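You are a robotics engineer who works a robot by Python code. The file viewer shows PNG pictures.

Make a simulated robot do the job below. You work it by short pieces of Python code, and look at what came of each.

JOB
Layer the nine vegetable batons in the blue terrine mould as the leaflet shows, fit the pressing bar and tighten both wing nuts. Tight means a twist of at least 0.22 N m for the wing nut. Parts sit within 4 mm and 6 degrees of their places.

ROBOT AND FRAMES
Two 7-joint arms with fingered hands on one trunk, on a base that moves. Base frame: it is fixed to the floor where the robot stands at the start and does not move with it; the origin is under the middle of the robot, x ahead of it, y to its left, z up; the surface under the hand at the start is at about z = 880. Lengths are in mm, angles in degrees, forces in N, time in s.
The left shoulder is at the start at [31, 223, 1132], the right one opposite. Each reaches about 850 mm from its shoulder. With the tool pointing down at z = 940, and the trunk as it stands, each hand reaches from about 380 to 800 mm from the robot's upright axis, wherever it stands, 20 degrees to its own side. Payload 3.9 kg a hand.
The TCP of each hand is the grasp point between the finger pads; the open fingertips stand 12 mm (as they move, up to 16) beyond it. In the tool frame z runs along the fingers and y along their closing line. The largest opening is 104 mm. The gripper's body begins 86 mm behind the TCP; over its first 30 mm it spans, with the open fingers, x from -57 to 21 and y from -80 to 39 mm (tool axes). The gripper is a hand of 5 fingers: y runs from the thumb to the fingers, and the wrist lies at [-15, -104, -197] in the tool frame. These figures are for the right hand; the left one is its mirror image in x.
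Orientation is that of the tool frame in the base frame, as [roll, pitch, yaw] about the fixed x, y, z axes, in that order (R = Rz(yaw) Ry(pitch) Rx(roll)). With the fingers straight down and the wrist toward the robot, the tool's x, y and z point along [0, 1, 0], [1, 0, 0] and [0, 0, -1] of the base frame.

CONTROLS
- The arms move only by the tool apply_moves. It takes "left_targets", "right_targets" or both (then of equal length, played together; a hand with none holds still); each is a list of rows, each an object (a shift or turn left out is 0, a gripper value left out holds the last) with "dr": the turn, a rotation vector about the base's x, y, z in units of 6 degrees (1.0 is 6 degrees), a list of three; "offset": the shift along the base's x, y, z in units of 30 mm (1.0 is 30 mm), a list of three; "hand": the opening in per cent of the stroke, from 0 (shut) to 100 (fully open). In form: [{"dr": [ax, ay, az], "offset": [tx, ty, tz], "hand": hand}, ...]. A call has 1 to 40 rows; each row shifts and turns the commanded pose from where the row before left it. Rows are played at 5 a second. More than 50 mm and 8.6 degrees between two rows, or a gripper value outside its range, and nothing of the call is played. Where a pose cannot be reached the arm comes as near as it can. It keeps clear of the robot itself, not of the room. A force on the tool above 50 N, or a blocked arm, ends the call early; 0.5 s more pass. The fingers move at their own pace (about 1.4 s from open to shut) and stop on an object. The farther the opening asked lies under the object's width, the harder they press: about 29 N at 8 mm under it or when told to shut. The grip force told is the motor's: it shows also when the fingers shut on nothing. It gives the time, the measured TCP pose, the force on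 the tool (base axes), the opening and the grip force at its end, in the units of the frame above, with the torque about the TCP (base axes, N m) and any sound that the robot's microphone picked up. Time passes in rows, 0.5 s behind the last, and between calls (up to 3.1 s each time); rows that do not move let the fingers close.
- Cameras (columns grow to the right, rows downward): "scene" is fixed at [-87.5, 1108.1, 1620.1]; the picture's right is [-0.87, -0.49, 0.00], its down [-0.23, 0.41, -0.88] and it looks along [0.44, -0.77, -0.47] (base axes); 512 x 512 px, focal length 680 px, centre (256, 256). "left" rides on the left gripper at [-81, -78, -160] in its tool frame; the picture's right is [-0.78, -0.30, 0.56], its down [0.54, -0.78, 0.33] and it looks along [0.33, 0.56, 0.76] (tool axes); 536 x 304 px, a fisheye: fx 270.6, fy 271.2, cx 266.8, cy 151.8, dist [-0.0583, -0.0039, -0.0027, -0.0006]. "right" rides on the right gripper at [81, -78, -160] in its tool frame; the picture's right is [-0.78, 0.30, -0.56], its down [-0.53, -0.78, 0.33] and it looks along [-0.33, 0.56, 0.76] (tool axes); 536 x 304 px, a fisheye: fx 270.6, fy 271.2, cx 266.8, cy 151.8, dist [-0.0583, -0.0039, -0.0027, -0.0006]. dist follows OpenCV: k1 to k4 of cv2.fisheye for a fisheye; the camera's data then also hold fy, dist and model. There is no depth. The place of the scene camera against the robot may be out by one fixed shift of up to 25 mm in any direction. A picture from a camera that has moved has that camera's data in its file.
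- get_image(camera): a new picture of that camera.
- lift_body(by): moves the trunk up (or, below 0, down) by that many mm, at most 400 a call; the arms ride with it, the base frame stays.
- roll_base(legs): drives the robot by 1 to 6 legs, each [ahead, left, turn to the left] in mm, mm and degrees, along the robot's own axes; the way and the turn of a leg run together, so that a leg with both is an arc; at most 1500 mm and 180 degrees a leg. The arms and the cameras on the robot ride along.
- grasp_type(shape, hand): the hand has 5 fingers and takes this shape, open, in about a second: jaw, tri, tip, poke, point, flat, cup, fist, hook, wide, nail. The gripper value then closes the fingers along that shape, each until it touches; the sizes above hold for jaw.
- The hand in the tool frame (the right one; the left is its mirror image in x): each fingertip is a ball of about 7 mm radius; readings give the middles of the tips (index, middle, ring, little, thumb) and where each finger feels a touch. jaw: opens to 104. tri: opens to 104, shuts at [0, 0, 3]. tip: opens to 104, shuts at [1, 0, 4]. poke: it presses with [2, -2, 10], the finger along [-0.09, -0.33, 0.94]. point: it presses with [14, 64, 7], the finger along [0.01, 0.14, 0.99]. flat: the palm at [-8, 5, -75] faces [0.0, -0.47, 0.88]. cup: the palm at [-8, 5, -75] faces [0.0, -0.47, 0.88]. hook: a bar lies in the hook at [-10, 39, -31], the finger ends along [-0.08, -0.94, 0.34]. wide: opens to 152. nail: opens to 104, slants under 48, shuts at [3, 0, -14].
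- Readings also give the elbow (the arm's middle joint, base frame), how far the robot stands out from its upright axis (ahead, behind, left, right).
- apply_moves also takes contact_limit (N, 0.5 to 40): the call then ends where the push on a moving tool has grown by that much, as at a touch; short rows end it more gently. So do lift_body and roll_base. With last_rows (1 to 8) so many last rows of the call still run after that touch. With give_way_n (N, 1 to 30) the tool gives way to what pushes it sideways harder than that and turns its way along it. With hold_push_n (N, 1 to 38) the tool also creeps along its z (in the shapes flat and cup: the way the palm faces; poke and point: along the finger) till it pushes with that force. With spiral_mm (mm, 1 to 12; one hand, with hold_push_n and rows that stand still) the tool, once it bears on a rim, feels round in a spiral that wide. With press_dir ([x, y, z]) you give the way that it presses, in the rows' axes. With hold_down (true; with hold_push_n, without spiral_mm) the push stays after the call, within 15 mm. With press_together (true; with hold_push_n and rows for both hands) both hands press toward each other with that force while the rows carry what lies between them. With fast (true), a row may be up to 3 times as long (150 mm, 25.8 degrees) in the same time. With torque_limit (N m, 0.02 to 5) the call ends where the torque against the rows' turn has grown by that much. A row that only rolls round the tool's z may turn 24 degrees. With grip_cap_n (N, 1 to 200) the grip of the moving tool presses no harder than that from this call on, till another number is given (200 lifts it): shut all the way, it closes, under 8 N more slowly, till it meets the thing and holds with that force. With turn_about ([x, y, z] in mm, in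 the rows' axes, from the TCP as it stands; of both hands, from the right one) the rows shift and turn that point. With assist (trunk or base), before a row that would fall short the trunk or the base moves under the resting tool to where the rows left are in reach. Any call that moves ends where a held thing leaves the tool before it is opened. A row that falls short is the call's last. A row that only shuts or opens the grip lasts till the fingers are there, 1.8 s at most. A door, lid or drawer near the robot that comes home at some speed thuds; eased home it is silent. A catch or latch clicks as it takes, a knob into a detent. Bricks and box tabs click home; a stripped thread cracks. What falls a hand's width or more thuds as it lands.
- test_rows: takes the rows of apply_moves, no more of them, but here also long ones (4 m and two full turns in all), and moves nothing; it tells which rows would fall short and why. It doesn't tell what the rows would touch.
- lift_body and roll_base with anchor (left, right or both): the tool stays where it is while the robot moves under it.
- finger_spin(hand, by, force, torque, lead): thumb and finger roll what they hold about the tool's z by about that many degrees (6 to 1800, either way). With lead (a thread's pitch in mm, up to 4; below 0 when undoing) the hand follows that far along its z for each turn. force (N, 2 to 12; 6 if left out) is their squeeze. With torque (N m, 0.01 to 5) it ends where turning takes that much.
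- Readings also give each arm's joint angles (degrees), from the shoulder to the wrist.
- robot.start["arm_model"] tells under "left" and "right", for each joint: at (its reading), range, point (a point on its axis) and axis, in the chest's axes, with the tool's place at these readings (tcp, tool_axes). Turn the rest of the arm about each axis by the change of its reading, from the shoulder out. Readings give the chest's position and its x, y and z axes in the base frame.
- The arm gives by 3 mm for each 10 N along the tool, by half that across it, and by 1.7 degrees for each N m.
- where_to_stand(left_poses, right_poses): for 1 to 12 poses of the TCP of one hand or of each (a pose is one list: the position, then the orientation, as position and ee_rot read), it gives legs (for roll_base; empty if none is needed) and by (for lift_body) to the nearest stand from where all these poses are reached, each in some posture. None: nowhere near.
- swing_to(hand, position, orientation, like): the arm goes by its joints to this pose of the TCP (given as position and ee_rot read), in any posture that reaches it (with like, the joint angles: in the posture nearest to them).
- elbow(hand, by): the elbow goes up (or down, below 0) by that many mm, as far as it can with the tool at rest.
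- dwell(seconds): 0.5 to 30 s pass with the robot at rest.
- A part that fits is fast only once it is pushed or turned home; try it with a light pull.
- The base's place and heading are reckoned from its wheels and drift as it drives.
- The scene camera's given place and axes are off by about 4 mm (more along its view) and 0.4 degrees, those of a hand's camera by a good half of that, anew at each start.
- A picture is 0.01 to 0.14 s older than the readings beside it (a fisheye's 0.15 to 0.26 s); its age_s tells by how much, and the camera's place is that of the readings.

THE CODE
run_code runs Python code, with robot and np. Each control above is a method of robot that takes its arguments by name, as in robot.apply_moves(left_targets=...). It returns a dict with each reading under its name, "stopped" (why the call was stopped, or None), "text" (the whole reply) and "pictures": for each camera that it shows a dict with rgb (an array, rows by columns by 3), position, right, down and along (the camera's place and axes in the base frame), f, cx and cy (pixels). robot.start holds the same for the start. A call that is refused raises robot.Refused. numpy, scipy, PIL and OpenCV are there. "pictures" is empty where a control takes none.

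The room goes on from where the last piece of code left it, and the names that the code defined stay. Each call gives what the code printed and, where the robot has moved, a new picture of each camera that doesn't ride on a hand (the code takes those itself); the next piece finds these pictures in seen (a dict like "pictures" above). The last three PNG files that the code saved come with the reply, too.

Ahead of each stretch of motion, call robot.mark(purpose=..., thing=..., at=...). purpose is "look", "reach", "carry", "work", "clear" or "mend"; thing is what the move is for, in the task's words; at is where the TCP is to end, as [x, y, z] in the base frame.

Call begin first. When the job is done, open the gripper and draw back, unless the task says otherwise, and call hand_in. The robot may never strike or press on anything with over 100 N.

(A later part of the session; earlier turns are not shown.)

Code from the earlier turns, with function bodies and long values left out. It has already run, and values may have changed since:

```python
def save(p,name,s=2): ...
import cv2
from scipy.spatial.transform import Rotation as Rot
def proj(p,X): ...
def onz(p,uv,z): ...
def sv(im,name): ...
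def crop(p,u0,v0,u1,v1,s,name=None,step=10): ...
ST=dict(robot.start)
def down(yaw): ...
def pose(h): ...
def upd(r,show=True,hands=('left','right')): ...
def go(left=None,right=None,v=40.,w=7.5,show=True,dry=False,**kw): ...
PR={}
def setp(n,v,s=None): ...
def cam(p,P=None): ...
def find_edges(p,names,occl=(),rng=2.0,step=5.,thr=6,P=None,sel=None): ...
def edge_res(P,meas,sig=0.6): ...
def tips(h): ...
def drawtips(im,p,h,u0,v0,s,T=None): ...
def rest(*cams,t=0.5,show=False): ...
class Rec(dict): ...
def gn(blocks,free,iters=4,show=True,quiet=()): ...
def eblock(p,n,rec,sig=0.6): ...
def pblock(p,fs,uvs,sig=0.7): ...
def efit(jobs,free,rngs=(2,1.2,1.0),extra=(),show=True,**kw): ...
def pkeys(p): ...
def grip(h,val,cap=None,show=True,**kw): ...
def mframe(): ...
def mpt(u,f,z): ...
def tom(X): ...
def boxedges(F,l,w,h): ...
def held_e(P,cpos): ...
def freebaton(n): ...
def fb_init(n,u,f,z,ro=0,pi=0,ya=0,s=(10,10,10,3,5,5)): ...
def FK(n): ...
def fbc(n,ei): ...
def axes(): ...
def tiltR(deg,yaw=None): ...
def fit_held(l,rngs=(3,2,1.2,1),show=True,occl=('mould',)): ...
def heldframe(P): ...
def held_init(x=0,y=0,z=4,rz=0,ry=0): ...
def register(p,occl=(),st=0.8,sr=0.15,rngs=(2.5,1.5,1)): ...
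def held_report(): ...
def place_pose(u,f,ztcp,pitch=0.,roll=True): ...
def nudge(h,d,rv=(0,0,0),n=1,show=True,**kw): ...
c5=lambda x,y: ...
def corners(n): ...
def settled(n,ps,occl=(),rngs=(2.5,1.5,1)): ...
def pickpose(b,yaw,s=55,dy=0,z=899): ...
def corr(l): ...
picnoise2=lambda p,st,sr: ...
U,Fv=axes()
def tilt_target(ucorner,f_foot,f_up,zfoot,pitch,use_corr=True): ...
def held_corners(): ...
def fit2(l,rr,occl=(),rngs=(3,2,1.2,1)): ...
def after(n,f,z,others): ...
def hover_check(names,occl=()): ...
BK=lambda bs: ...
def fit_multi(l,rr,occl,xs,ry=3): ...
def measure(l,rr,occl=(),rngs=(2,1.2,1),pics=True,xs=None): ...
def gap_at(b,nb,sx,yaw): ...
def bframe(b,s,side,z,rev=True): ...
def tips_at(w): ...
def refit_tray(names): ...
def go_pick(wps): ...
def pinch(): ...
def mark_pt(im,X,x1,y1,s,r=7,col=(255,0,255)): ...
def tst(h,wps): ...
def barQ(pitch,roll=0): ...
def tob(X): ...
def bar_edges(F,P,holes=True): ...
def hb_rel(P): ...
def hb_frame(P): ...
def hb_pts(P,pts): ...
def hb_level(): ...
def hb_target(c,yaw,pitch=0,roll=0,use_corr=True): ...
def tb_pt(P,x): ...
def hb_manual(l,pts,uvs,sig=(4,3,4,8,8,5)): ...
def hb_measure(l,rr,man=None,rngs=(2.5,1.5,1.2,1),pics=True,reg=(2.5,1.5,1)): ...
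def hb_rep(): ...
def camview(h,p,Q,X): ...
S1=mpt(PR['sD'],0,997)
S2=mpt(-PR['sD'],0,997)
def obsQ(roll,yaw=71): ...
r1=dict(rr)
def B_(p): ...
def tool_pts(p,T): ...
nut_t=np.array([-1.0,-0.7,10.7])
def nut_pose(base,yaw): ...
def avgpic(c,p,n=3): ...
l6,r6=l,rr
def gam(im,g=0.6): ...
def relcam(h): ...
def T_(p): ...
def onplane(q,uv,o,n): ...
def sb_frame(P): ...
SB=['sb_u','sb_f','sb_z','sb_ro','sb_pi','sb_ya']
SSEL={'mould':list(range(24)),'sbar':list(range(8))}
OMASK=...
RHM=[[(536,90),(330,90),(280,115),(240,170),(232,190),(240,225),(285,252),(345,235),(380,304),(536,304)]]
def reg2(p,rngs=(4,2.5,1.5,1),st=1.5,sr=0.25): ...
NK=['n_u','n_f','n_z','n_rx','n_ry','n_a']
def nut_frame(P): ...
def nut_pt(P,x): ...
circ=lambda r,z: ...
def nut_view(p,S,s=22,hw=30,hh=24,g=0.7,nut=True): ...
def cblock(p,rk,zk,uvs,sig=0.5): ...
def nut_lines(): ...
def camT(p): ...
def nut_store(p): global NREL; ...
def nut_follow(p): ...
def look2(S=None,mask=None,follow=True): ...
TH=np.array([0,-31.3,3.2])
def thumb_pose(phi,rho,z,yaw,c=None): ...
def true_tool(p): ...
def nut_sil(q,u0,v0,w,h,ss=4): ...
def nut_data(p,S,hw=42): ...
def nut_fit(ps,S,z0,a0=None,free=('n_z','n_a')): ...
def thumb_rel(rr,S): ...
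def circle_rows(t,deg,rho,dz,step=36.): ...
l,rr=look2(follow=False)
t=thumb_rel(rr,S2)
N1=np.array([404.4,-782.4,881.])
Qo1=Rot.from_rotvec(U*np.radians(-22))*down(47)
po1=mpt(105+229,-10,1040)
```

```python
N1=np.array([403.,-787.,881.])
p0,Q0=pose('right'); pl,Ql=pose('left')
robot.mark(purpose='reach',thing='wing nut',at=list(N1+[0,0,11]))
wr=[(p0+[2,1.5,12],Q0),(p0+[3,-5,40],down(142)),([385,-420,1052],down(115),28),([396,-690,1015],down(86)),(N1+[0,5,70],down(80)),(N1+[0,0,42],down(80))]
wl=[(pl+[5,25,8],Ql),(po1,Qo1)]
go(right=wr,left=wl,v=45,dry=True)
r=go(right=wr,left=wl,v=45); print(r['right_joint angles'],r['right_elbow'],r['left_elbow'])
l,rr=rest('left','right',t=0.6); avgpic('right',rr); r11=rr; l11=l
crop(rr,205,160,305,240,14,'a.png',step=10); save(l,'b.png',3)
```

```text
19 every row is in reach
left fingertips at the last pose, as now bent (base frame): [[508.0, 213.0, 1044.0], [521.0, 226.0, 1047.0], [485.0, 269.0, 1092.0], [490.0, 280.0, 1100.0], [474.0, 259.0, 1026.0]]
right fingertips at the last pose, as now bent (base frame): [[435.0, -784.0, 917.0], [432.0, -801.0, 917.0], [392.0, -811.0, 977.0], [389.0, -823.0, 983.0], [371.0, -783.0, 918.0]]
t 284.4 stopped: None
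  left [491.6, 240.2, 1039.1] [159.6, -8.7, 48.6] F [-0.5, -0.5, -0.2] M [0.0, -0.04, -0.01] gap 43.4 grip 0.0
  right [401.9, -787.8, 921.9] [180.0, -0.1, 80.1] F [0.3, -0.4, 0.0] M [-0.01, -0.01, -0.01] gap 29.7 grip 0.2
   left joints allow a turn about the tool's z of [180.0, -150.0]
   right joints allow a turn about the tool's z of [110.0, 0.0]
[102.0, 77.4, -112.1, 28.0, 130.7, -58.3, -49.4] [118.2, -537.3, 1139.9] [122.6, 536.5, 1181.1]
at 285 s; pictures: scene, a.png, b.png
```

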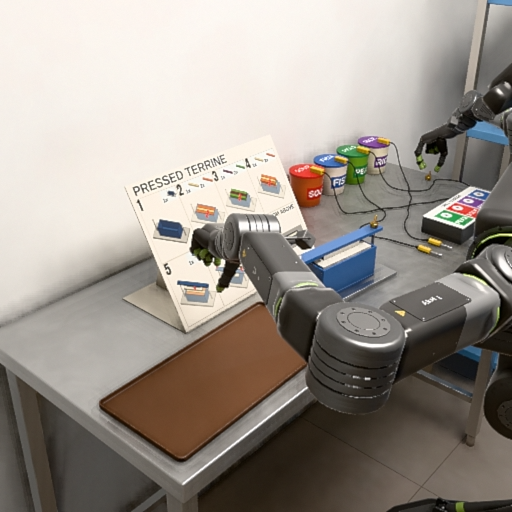

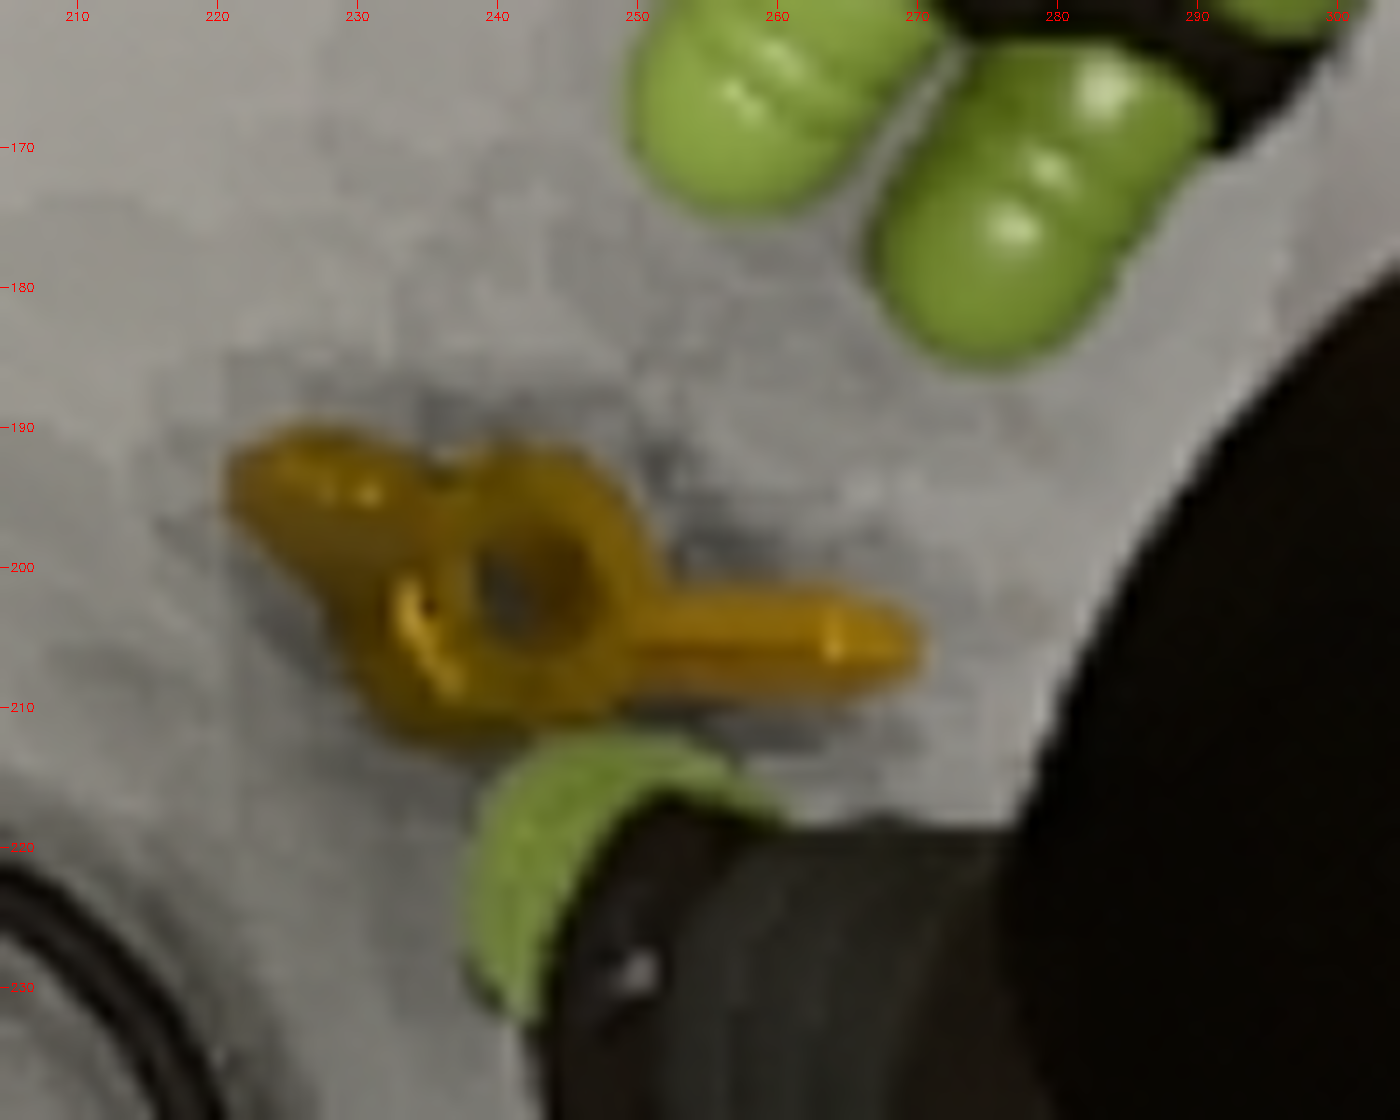

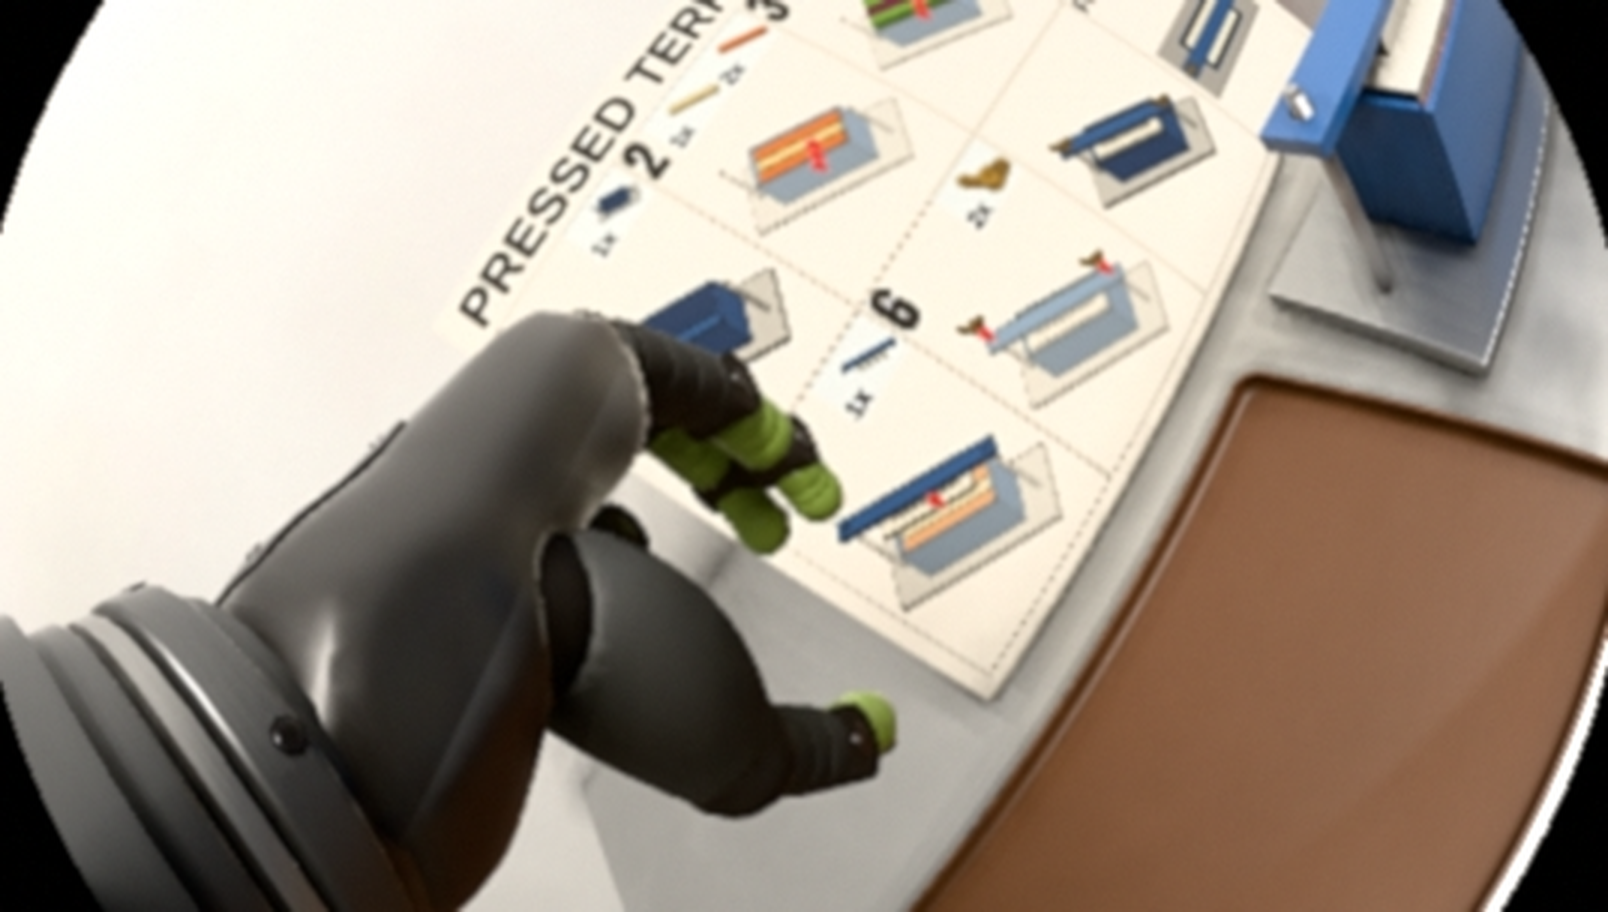

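```python
print(ST.keys() if isinstance(ST,dict) else ST)
print(pose('right'))
print(S1,S2,NK,TH)
```

```text
dict_keys(['stopped', 'text', 'time', 'left_position', 'left_ee_rot', 'left_force', 'left_moment', 'left_finger_gap', 'left_gripper_force', 'left_shape', 'left_fingertips', 'left_joint angles', 'left_elbow', 'right_position', 'right_ee_rot', 'right_force', 'right_moment', 'right_finger_gap', 'right_gripper_force', 'right_shape', 'right_fingertips', 'right_joint angles', 'right_elbow', 'trunk travel left (down, up)', 'robot x, y, heading', 'stands out', 'chest position', 'chest axes', 'pictures', 'arm_model', "left joints allow a turn about the tool's z of", "right joints allow a turn about the tool's z of", 'left_mean force', 'right_mean force', 'left_touch', 'stopped in row 16 (left hand)', 'stopped in row 5 (left hand)', 'stopped in row 1 (left hand)', 'stopped in row 3 (left hand)', 'stopped in row 4 (right hand)', 'right_touch', 'stopped in row 3 (right hand)', 'right hand out of reach, approached as far as the arm can'])
(array([ 401.7, -788. ,  921.4]), Rotation.from_matrix(array([[ 0.17,  0.99, -0.  ],
                            [ 0.99, -0.17,  0.  ],
                            [-0.  , -0.  , -1.  ]])))
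[431.19  30.92 997.  ] [ 356.78 -185.85  997.  ] ['n_u', 'n_f', 'n_z', 'n_rx', 'n_ry', 'n_a'] [  0.  -31.3   3.2]
at 285 s; pictures: none, as the robot has not moved
```

```python
print(ST['text'])
print(nut_t)
q=cam(T_(r11))
pz=pose('right')[0][2]
for nm,uv,zz in (('hub',(243,201.3),921.6-892.6),('w1',(223,192),921.6-902),('w2',(270,206),921.6-902)):
    print(nm,onz(q,uv,zz).round(1))
im=gam(crop(r11,190,160,310,250,9,step=10),0.8)
sv(im,'a.png'); sv(r11['rgb'],'b.png')
```

```text
time: 0.0
left_position: [489.3, 314.8, 1197.9]
left_ee_rot: [-179.9, 0.1, 90.0]
left_force: [0.9, 0.5, -0.4]
left_moment: [0.0, -0.01, 0.0]
left_finger_gap: 103.8
left_gripper_force: 0.1
left_shape: jaw
left_fingertips: [[-6.0, 58.4, 3.0], [10.9, 58.8, 3.3], [28.2, 59.6, 0.0], [43.4, 56.9, -19.3], [0.4, -59.4, 2.3]]
left_joint angles: [94.7, 47.7, -36.3, 95.8, 66.6, -115.2, 31.3]
left_elbow: [258.9, 454.9, 1152.5]
right_position: [424.6, -98.1, 1222.8]
right_ee_rot: [-180.0, 0.0, 90.0]
right_force: [-1.0, -0.6, 0.1]
right_moment: [0.02, 0.01, -0.01]
right_finger_gap: 103.9
right_gripper_force: 0.1
right_shape: jaw
right_fingertips: [[5.8, 58.0, 2.9], [-11.4, 58.4, 4.5], [-28.7, 59.2, 0.1], [-42.6, 57.0, -19.0], [0.2, -58.8, 2.3]]
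right_joint angles: [115.9, 28.4, -59.4, 103.3, 81.2, -115.2, 69.3]
right_elbow: [303.2, -362.5, 1254.7]
trunk travel left (down, up): [-250.0, 141.0]
robot x, y, heading: [-0.7, 1.5, 0.1]
stands out: [566.0, 393.0, 538.0, 437.0]
chest position: [-6.9, 0.7, 1135.2]
chest axes: [[0.9972, -0.0001, -0.0745], [0.0, 1.0, -0.0009], [0.0745, 0.0009, 0.9972]]
[-1.  -0.7 10.7]
hub [-1.1  1.3 29. ]
w1 [20.5 -4.6 19.6]
w2 [-20.9   5.6  19.6]
at 285 s; pictures: a.png, b.png
```

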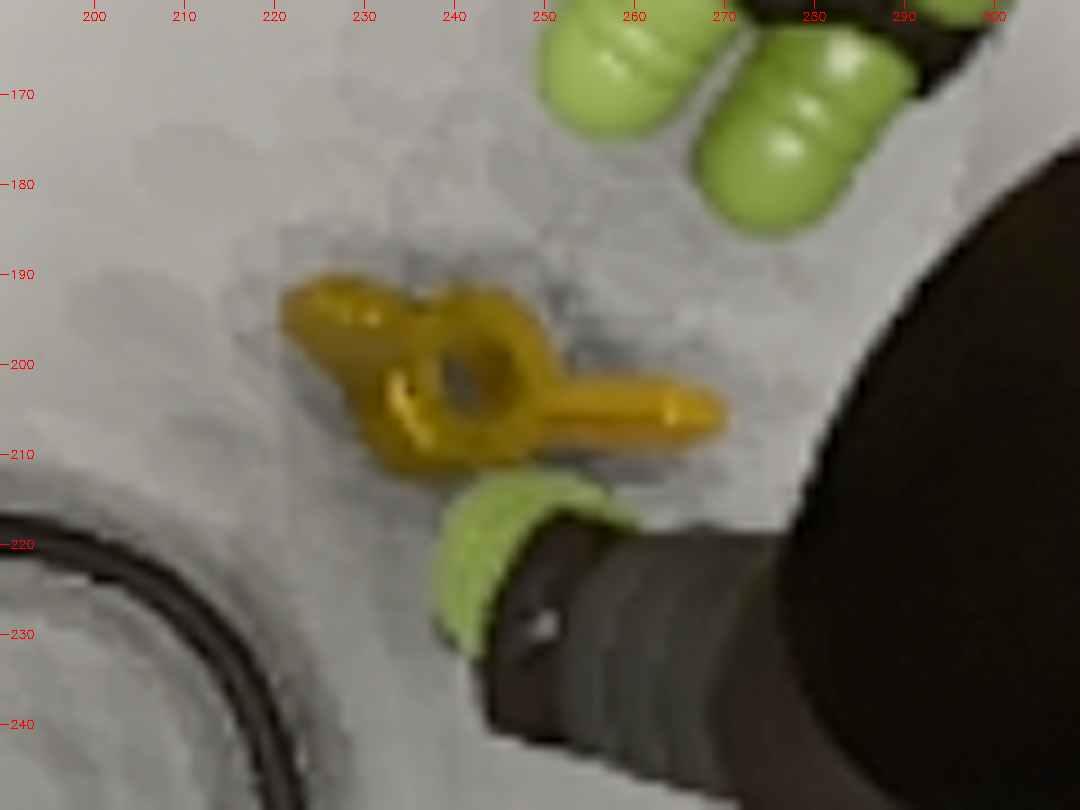

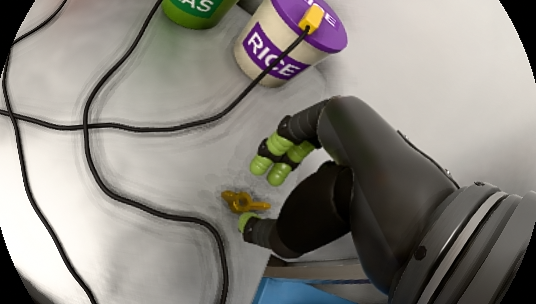

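```python
robot.mark(purpose='reach',thing='second wing nut',at=[402,-788,894])
print(ST['right_fingertips'])
rows=[{'offset':[0,0,-d/30]} for d in (5,5,5,4,3,2,1.5,1.2,1,1,0.8)]
r=upd(robot.apply_moves(right_targets=rows,contact_limit=1.8),True,hands=('right',))
print(r['stopped'], r.get('right_touch'))
r12=rest('right',t=0.5,show=True)
if isinstance(r12,(list,tuple)): r12=r12[0]
sv(gam(crop(r12,200,130,330,230,8,step=10),0.8),'a.png')
```

```text
[[8.6, 21.7, 4.2], [-9.4, 21.6, 4.3], [-24.9, -7.4, -54.4], [-36.2, -8.4, -62.3], [0.1, -22.0, 3.1]]
t 288.0 stopped: stopped in row 11 (right hand): the force on the tool changed by as much as was asked; the commanded pose now lies on the row's line, as far along as the tool got
  right [401.5, -788.4, 892.4] [180.0, -0.1, 80.1] F [-0.9, 0.8, 2.6] M [0.0, -0.01, 0.01] gap 30.7 grip 0.0
   right_touch [[11.9, 22.1, 12.1], None, None, None, [3.8, -25.7, 12.8]]
   right joints allow a turn about the tool's z of [110.0, 0.0]
   stopped in row 11 (right hand) the force on the tool changed by as much as was asked; the commanded pose now lies on the row's line, as far along as the tool got
stopped in row 11 (right hand): the force on the tool changed by as much as was asked; the commanded pose now lies on the row's line, as far along as the tool got [[11.9, 22.1, 12.1], None, None, None, [3.8, -25.7, 12.8]]
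t 288.5 stopped: None
  left [491.2, 240.0, 1038.7] [159.6, -8.7, 48.6] F [0.4, -0.7, 0.3] M [0.01, -0.01, -0.02] gap 43.4 grip 0.1
  right [401.6, -790.2, 892.1] [-179.9, 0.0, 80.1] F [1.3, 0.3, 2.8] M [0.01, 0.07, 0.01] gap 27.7 grip 0.0
   left_mean force [0.15, 0.16, -0.25]
   right_mean force [-0.25, -0.4, 1.78]
   right_touch [None, None, None, None, [3.3, -25.7, 11.6]]
at 288 s; pictures: scene, a.png
```

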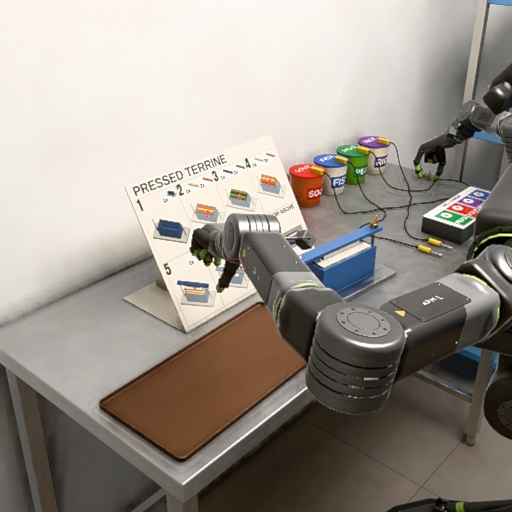

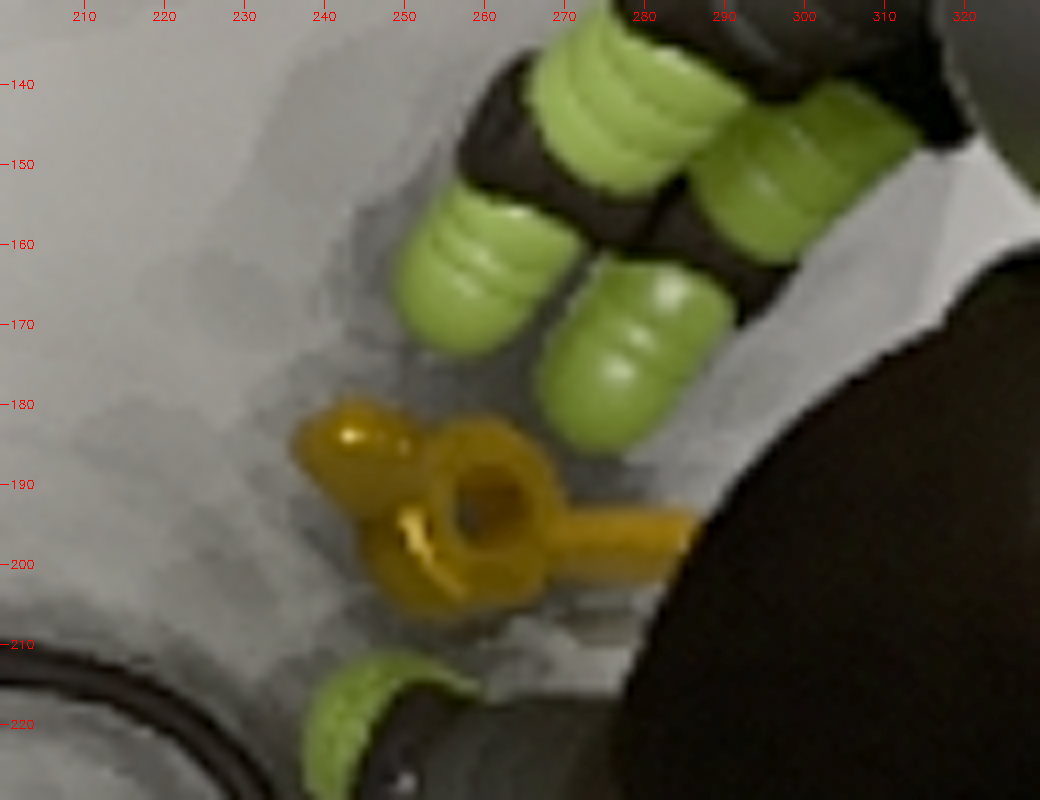

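```python
print(onz(cam(T_(r12)),(260.5,191.5),0.7).round(1))
r=grip('right',0,12)
r13=rest('right',t=0.5,show=True)
if isinstance(r13,(list,tuple)): r13=r13[0]
sv(gam(crop(r13,215,145,315,225,10,step=10),0.8),'a.png')
```

```text
[0.6 2.6 0.7]
t 290.6 stopped: None
  right [402.0, -790.2, 891.8] [-179.9, 0.0, 80.1] F [-0.1, 0.3, -0.1] M [0.0, -0.04, -0.01] gap 9.7 grip 12.0
   left_mean force [0.05, 0.04, 0.03]
   right_mean force [-0.18, -0.22, 1.47]
   right_touch [[5.9, 7.4, 4.4], [-5.8, 10.0, 4.7], None, None, [-0.5, -7.0, 3.0]]
   right joints allow a turn about the tool's z of [110.0, 0.0]
  tips [[8.2, 11.0, 4.0], [-9.1, 13.0, 4.1], [-25.3, -7.1, -62.9], [-35.8, -6.8, -67.8], [0.0, -12.1, 3.0]]
t 291.1 stopped: None
  left [491.2, 240.2, 1038.7] [159.6, -8.7, 48.6] F [0.7, 0.6, 0.1] M [-0.01, 0.0, 0.0] gap 43.4 grip 0.0
  right [403.3, -787.3, 892.5] [180.0, 0.0, 80.1] F [0.1, 0.7, 1.0] M [0.0, 0.01, 0.01] gap 9.7 grip 12.1
   left_mean force [-0.44, 0.44, -0.31]
   right_mean force [0.11, -0.05, 0.02]
   right_touch [[5.1, 7.3, 3.5], [-5.7, 10.0, 3.6], None, None, [-0.8, -7.0, 3.4]]
at 291 s; pictures: scene, a.png
```

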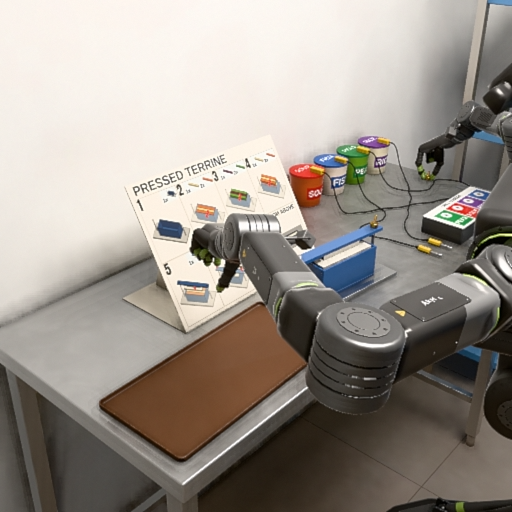

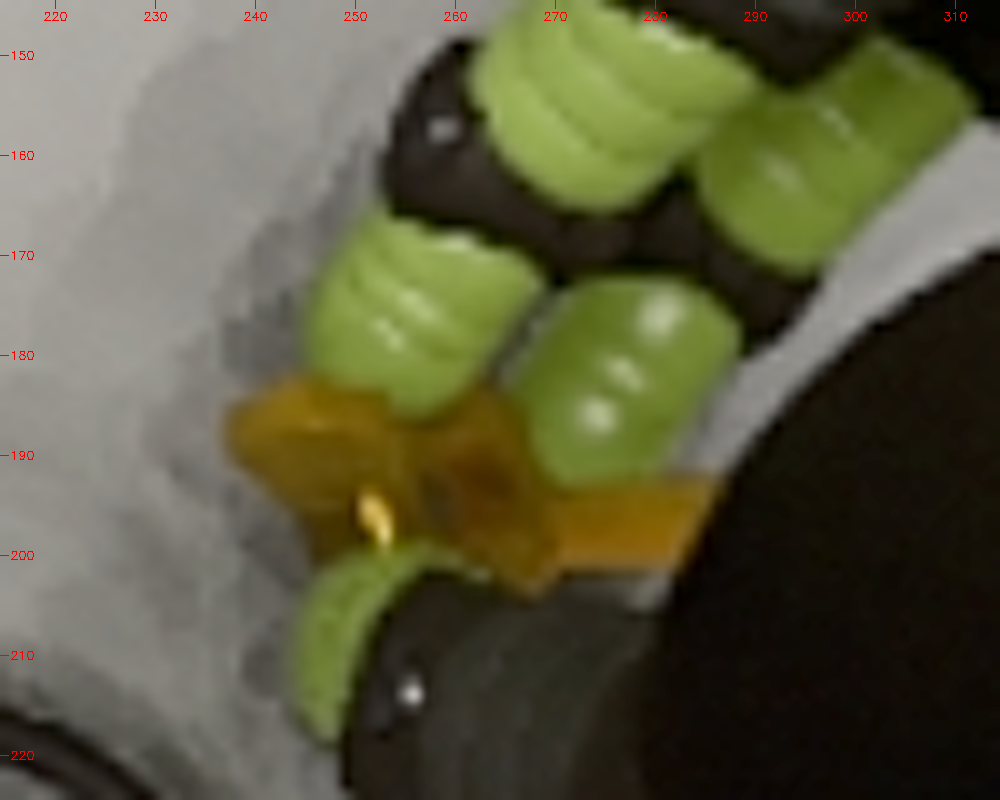

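```python
print(onz(cam(T_(r13)),(261.5,193.5),0.7).round(1))
nut_t=np.array([-1.5,0.8,10.7])
p0,R0=pose('right')
wps=[(p0+[-1,1,18],down(80)),(np.array([380,-765,950.]),down(84)),(np.array([335,-690,1005.]),down(99)),(np.array([345,-530,1048.]),down(130)),(np.array([358,-370,1060.]),down(175)),(np.array([380,-200,1062.]),down(222)),(np.array([412,-55,1055.]),down(262)),nut_pose(S1+[-2,-5,26],283),nut_pose(S1+[0,0,7],288)]
go(right=wps,v=45,w=8,dry=True)
# the whole way incl. the turn back, coarse rows
w2=wps+[nut_pose(S1+[0,0,-5],288)]+[nut_pose(S1+[0,0,-5],a) for a in range(268,87,-20)]
print(tst('right',w2))
```

```text
[-0.7  1.7  0.7]
29 every row is in reach
right fingertips at the last pose, as now bent (base frame): [[425.0, 17.0, 1011.0], [417.0, 34.0, 1011.0], [431.0, 55.0, 1080.0], [427.0, 66.0, 1085.0], [444.0, 34.0, 1012.0]]
every row is in reach
right fingertips at the last pose, as now bent (base frame): [[442.0, 41.0, 999.0], [443.0, 22.0, 999.0], [423.0, 7.0, 1068.0], [423.0, -5.0, 1073.0], [418.0, 31.0, 1000.0]]
at 291 s; pictures: scene
```

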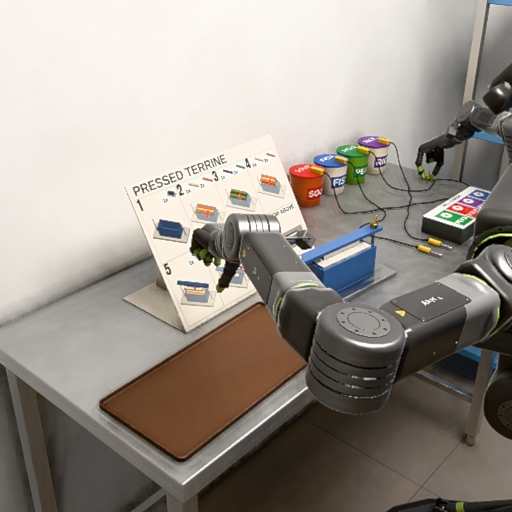

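```python
robot.mark(purpose='carry',thing='second wing nut',at=[float(x) for x in wps[-1][0].round(0)])
r=go(right=wps,v=45,w=8)
l14,r14=rest('left','right',t=0.6,show=True)
avgpic('left',l14); avgpic('right',r14)
print(proj(cam(l14),S1),proj(cam(r14),S1))
sv(np.vstack([cv2.resize(l14['rgb'],None,fx=2,fy=2,interpolation=cv2.INTER_CUBIC),cv2.resize(r14['rgb'],None,fx=2,fy=2,interpolation=cv2.INTER_CUBIC)]),'a.png')
print(OMASK, RHM, l6['maskpoly'])
```

```text
t 297.4 stopped: None
  right [433.5, 31.1, 1016.1] [-180.0, 0.1, -72.2] F [0.4, -0.2, 0.1] M [0.0, 0.02, 0.0] gap 9.6 grip 11.4
   right_touch [[5.9, 7.2, 3.1], [-5.8, 8.7, 3.9], None, None, [0.5, -7.4, 3.2]]
   right joints allow a turn about the tool's z of [150.0, -30.0]
t 298.0 stopped: None
  left [493.0, 242.5, 1038.4] [159.6, -8.5, 48.5] F [-0.2, 0.3, 0.3] M [-0.02, -0.01, 0.02] gap 43.4 grip 0.0
  right [433.8, 32.5, 1017.3] [-180.0, 0.1, -72.3] F [-1.2, 0.6, -1.6] M [0.01, 0.0, 0.0] gap 9.6 grip 12.3
   left_mean force [-0.45, -0.11, -0.24]
   right_mean force [0.24, -0.1, -0.13]
   right_touch [[5.1, 7.0, 2.8], [-6.3, 8.9, 4.6], None, None, [-0.2, -6.7, 2.9]]
[430.99  27.12] [248.22 198.01]
[[(0, 90), (200, 100), (256, 120), (283, 150), (283, 175), (262, 190), (250, 200), (256, 228), (292, 224), (303, 240), (296, 262), (250, 275), (180, 250), (180, 304), (0, 304)]] [[(536, 90), (330, 90), (280, 115), (240, 170), (232, 190), (240, 225), (285, 252), (345, 235), (380, 304), (536, 304)]] [[(0, 90), (200, 100), (256, 120), (283, 150), (283, 175), (262, 190), (250, 200), (256, 228), (292, 224), (303, 240), (296, 262), (250, 275), (180, 250), (180, 304), (0, 304)], [(360, 0), (435, 0), (425, 19), (412, 28), (390, 28)]]
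at 298 s; pictures: scene, a.png
```

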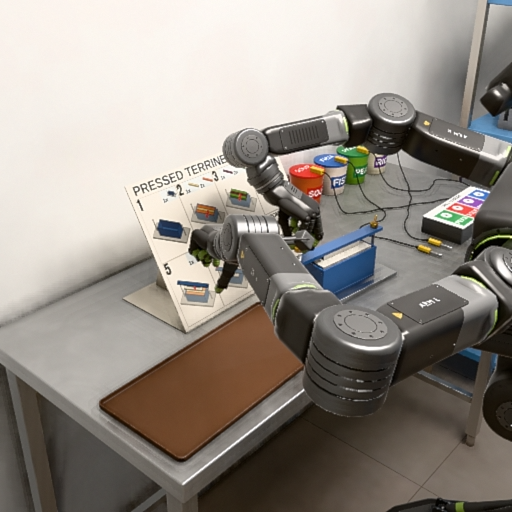

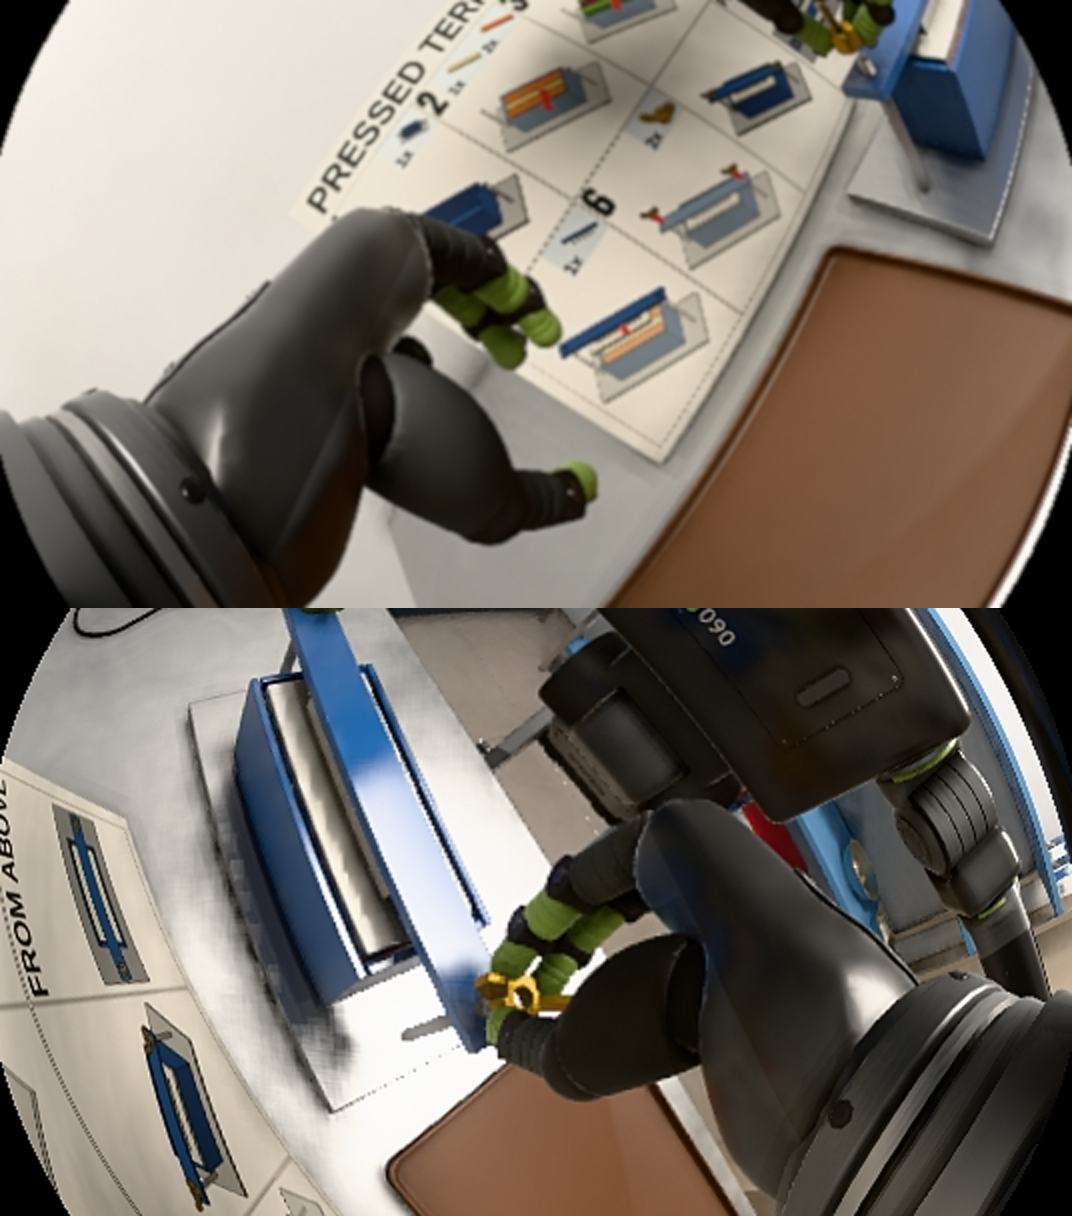

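```python
sv(np.vstack([gam(crop(l14,385,0,475,60,12,step=10),0.7),gam(crop(r14,215,165,305,235,12,step=10),0.8)]),'a.png')
```

```text
at 298 s; pictures: a.png
```

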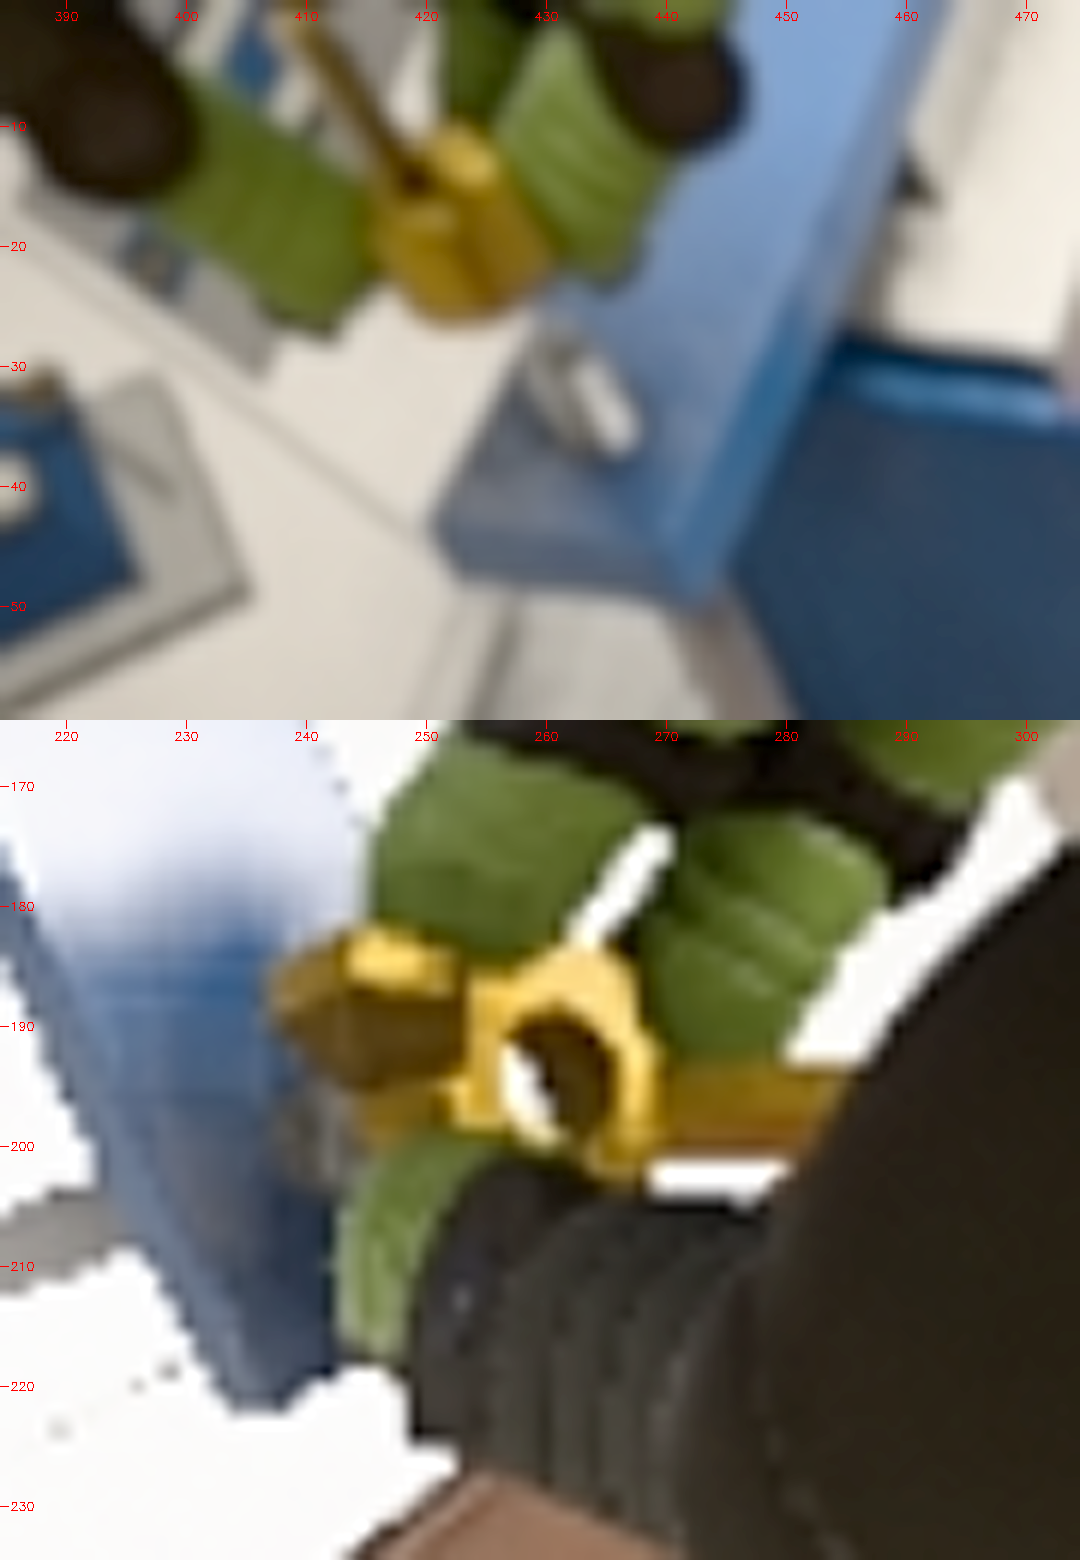

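```python
LM1=OMASK+[[(355,0),(448,0),(448,13),(439,26),(428,28),(412,31),(380,20)]]
l14['maskpoly']=LM1; r14['maskpoly']=RHM
reg2(l14); reg2(r14,rngs=(6,4,2.5,1.5,1))
pt,Qt=true_tool(r14); print('true tool',pt.round(1),Qt.as_euler('xyz',degrees=True).round(1))
b=pt+Qt.apply([-0.7,1.7,10.7]); print('nut base by grip - S1',(b-S1).round(1))
t=tom(b)
for k,v,s in zip(NK,(t[0],t[1],t[2],0,0,288+14-360),(5,5,1.5,1.5,1.5,15)): setp(k,float(v),s)
blocks=[cblock(r14,'ri',1,[(256,193),(257.5,189.5),(261,188.3),(264.5,190.5),(266,195),(264.5,199),(258,198.5)]),
        cblock(r14,'Rh',1,[(263.5,183.7),(267,187),(269.5,193),(269.3,198),(267,202)]),
        cblock(l14,'Rh',0,[(418.5,24.3),(421,26.2),(424,26.2),(427.5,25.2),(430.2,22.5)])]
gn(blocks,NK,iters=6)
print('S1 in mould frame',tom(S1).round(2))
sv(np.vstack([nut_view(r14,S1,s=14,hw=40),nut_view(l14,S1,s=14,hw=40,hh=28)]),'a.png')
```

```text
reg left [ 0.5  -0.69  1.65  0.01  0.26 -0.1 ]
 reg right [-0.67  1.23 -1.67 -0.04  0.02 -0.02]
true tool [ 435.4   31.4 1017.5] [-179.8    0.1  -72.3]
nut base by grip - S1 [2.4 0.7 9.8]
n 17 med 0.233 n_u=115.84±0.26 n_f=2.35±0.28 n_z=1005.89±0.24 n_rx=-0.16±1.30 n_ry=-0.98±1.38 n_a=-60.26±14.57
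S1 in mould frame [114.59   0.   997.  ]
at 298 s; pictures: a.png
```

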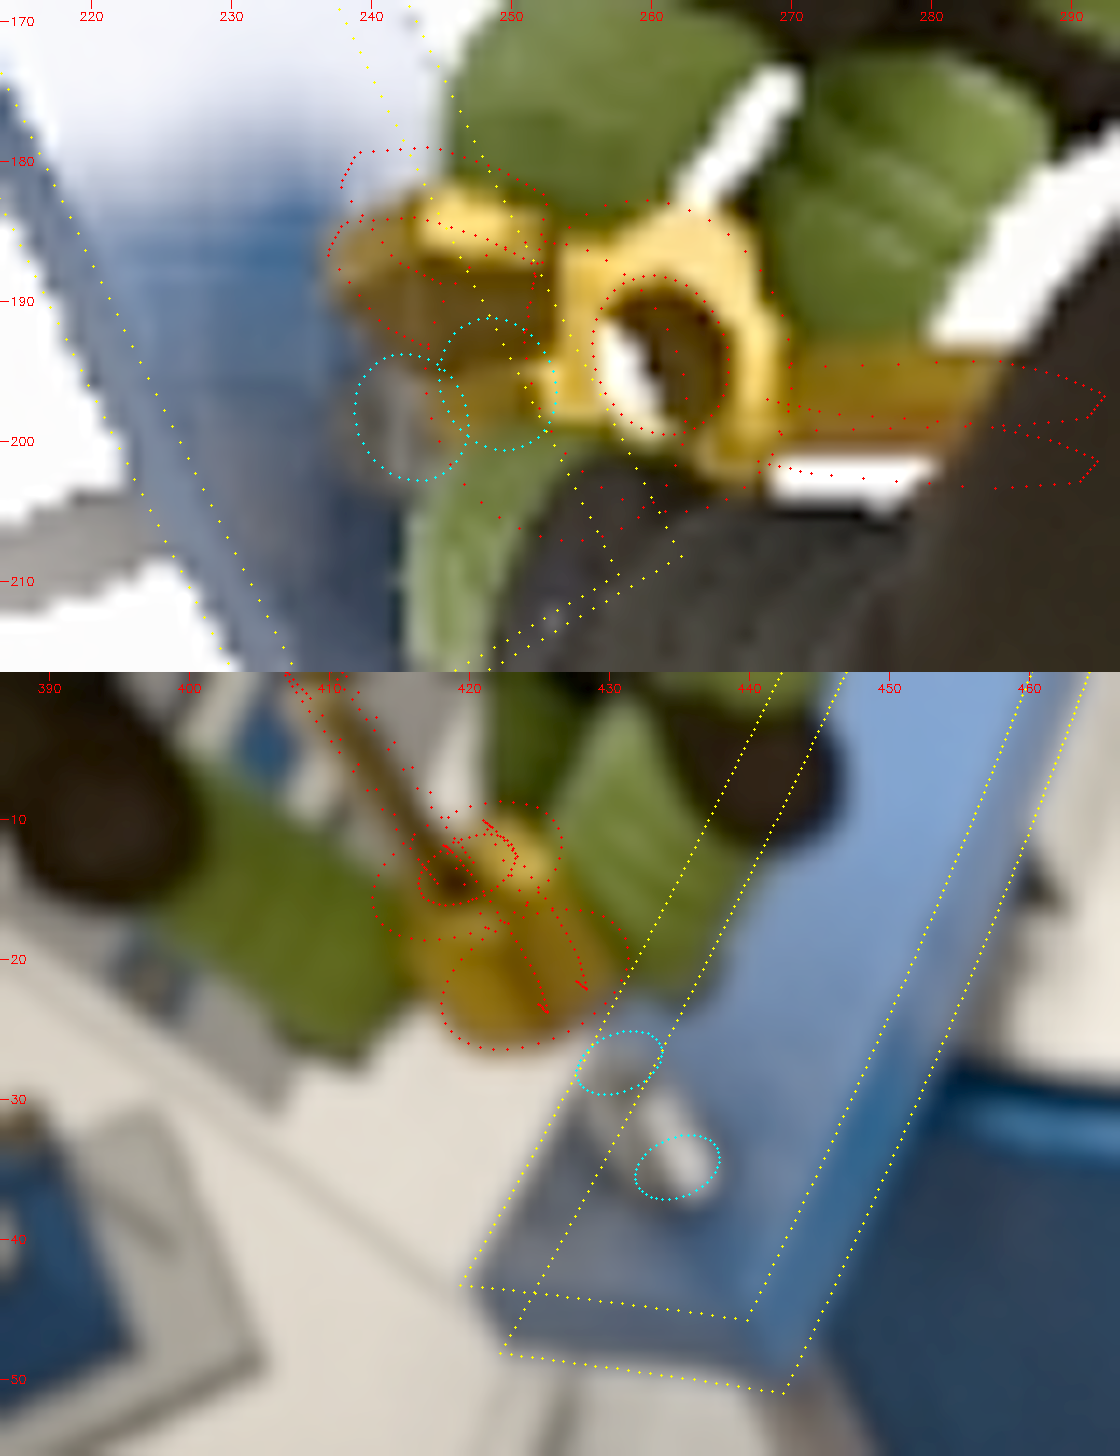

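```python
PR['n_a']=-66.; nut_store(r14)
d=-(1.0*U+2.25*Fv); print(d.round(2))
robot.mark(purpose='carry',thing='second wing nut',at=[float(x) for x in (pose('right')[0]+d+[0,0,-14]).round(0)])
rows=[{'offset':[float(x) for x in (d*a+np.array([0,0,-z]))/30]} for a,z in ((0.5,2),(0.5,2.5),(0,2),(0,1.5),(0,1.5),(0,1.5),(0,1.5),(0,1.2),(0,1),(0,1),(0,0.8))]
r=upd(robot.apply_moves(right_targets=rows,contact_limit=2.0),True,hands=('right',))
l15,r15=look2(S1,mask=OMASK+[[(355,0),(453,0),(453,23),(445,37),(434,39),(418,41),(380,25)]])
```

```text
[-2.45 -0.22 -0.  ]
t 300.3 stopped: stopped in row 9 (right hand): the force on the tool changed by as much as was asked; the commanded pose now lies on the row's line, as far along as the tool got
  right [431.7, 31.2, 1001.7] [179.9, -0.1, -72.1] F [0.2, -1.5, -1.8] M [0.01, 0.08, 0.03] gap 11.2 grip 11.5
   right_touch [[4.6, 7.0, 3.2], [-5.6, 8.8, 5.5], None, None, [-1.4, -6.8, 2.8]]
   right joints allow a turn about the tool's z of [150.0, -30.0]
   stopped in row 9 (right hand) the force on the tool changed by as much as was asked; the commanded pose now lies on the row's line, as far along as the tool got
t 300.9 stopped: None
  left [493.0, 242.3, 1038.5] [159.6, -8.5, 48.5] F [-0.6, 0.1, 0.5] M [0.03, 0.0, -0.03] gap 43.4 grip 0.1
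  right [431.8, 31.3, 1001.8] [179.9, -0.1, -72.1] F [-0.7, -1.2, -1.3] M [-0.02, 0.02, 0.0] gap 11.2 grip 12.0
   left_mean force [0.1, 0.19, 0.1]
   right_mean force [-0.77, -1.8, -1.26]
   right_touch [[5.1, 6.2, 3.4], [-5.6, 9.1, 5.1], None, None, [-0.9, -7.0, 1.8]]
 reg left [ 1.95 -0.48  1.72 -0.05  0.14 -0.27]
 reg right [ 2.11 -0.73 -0.66 -0.3  -0.65  0.15]
 nut [114.07  -2.69 992.96  -0.84  -1.15 -66.01]
at 301 s; pictures: scene, a.png
```

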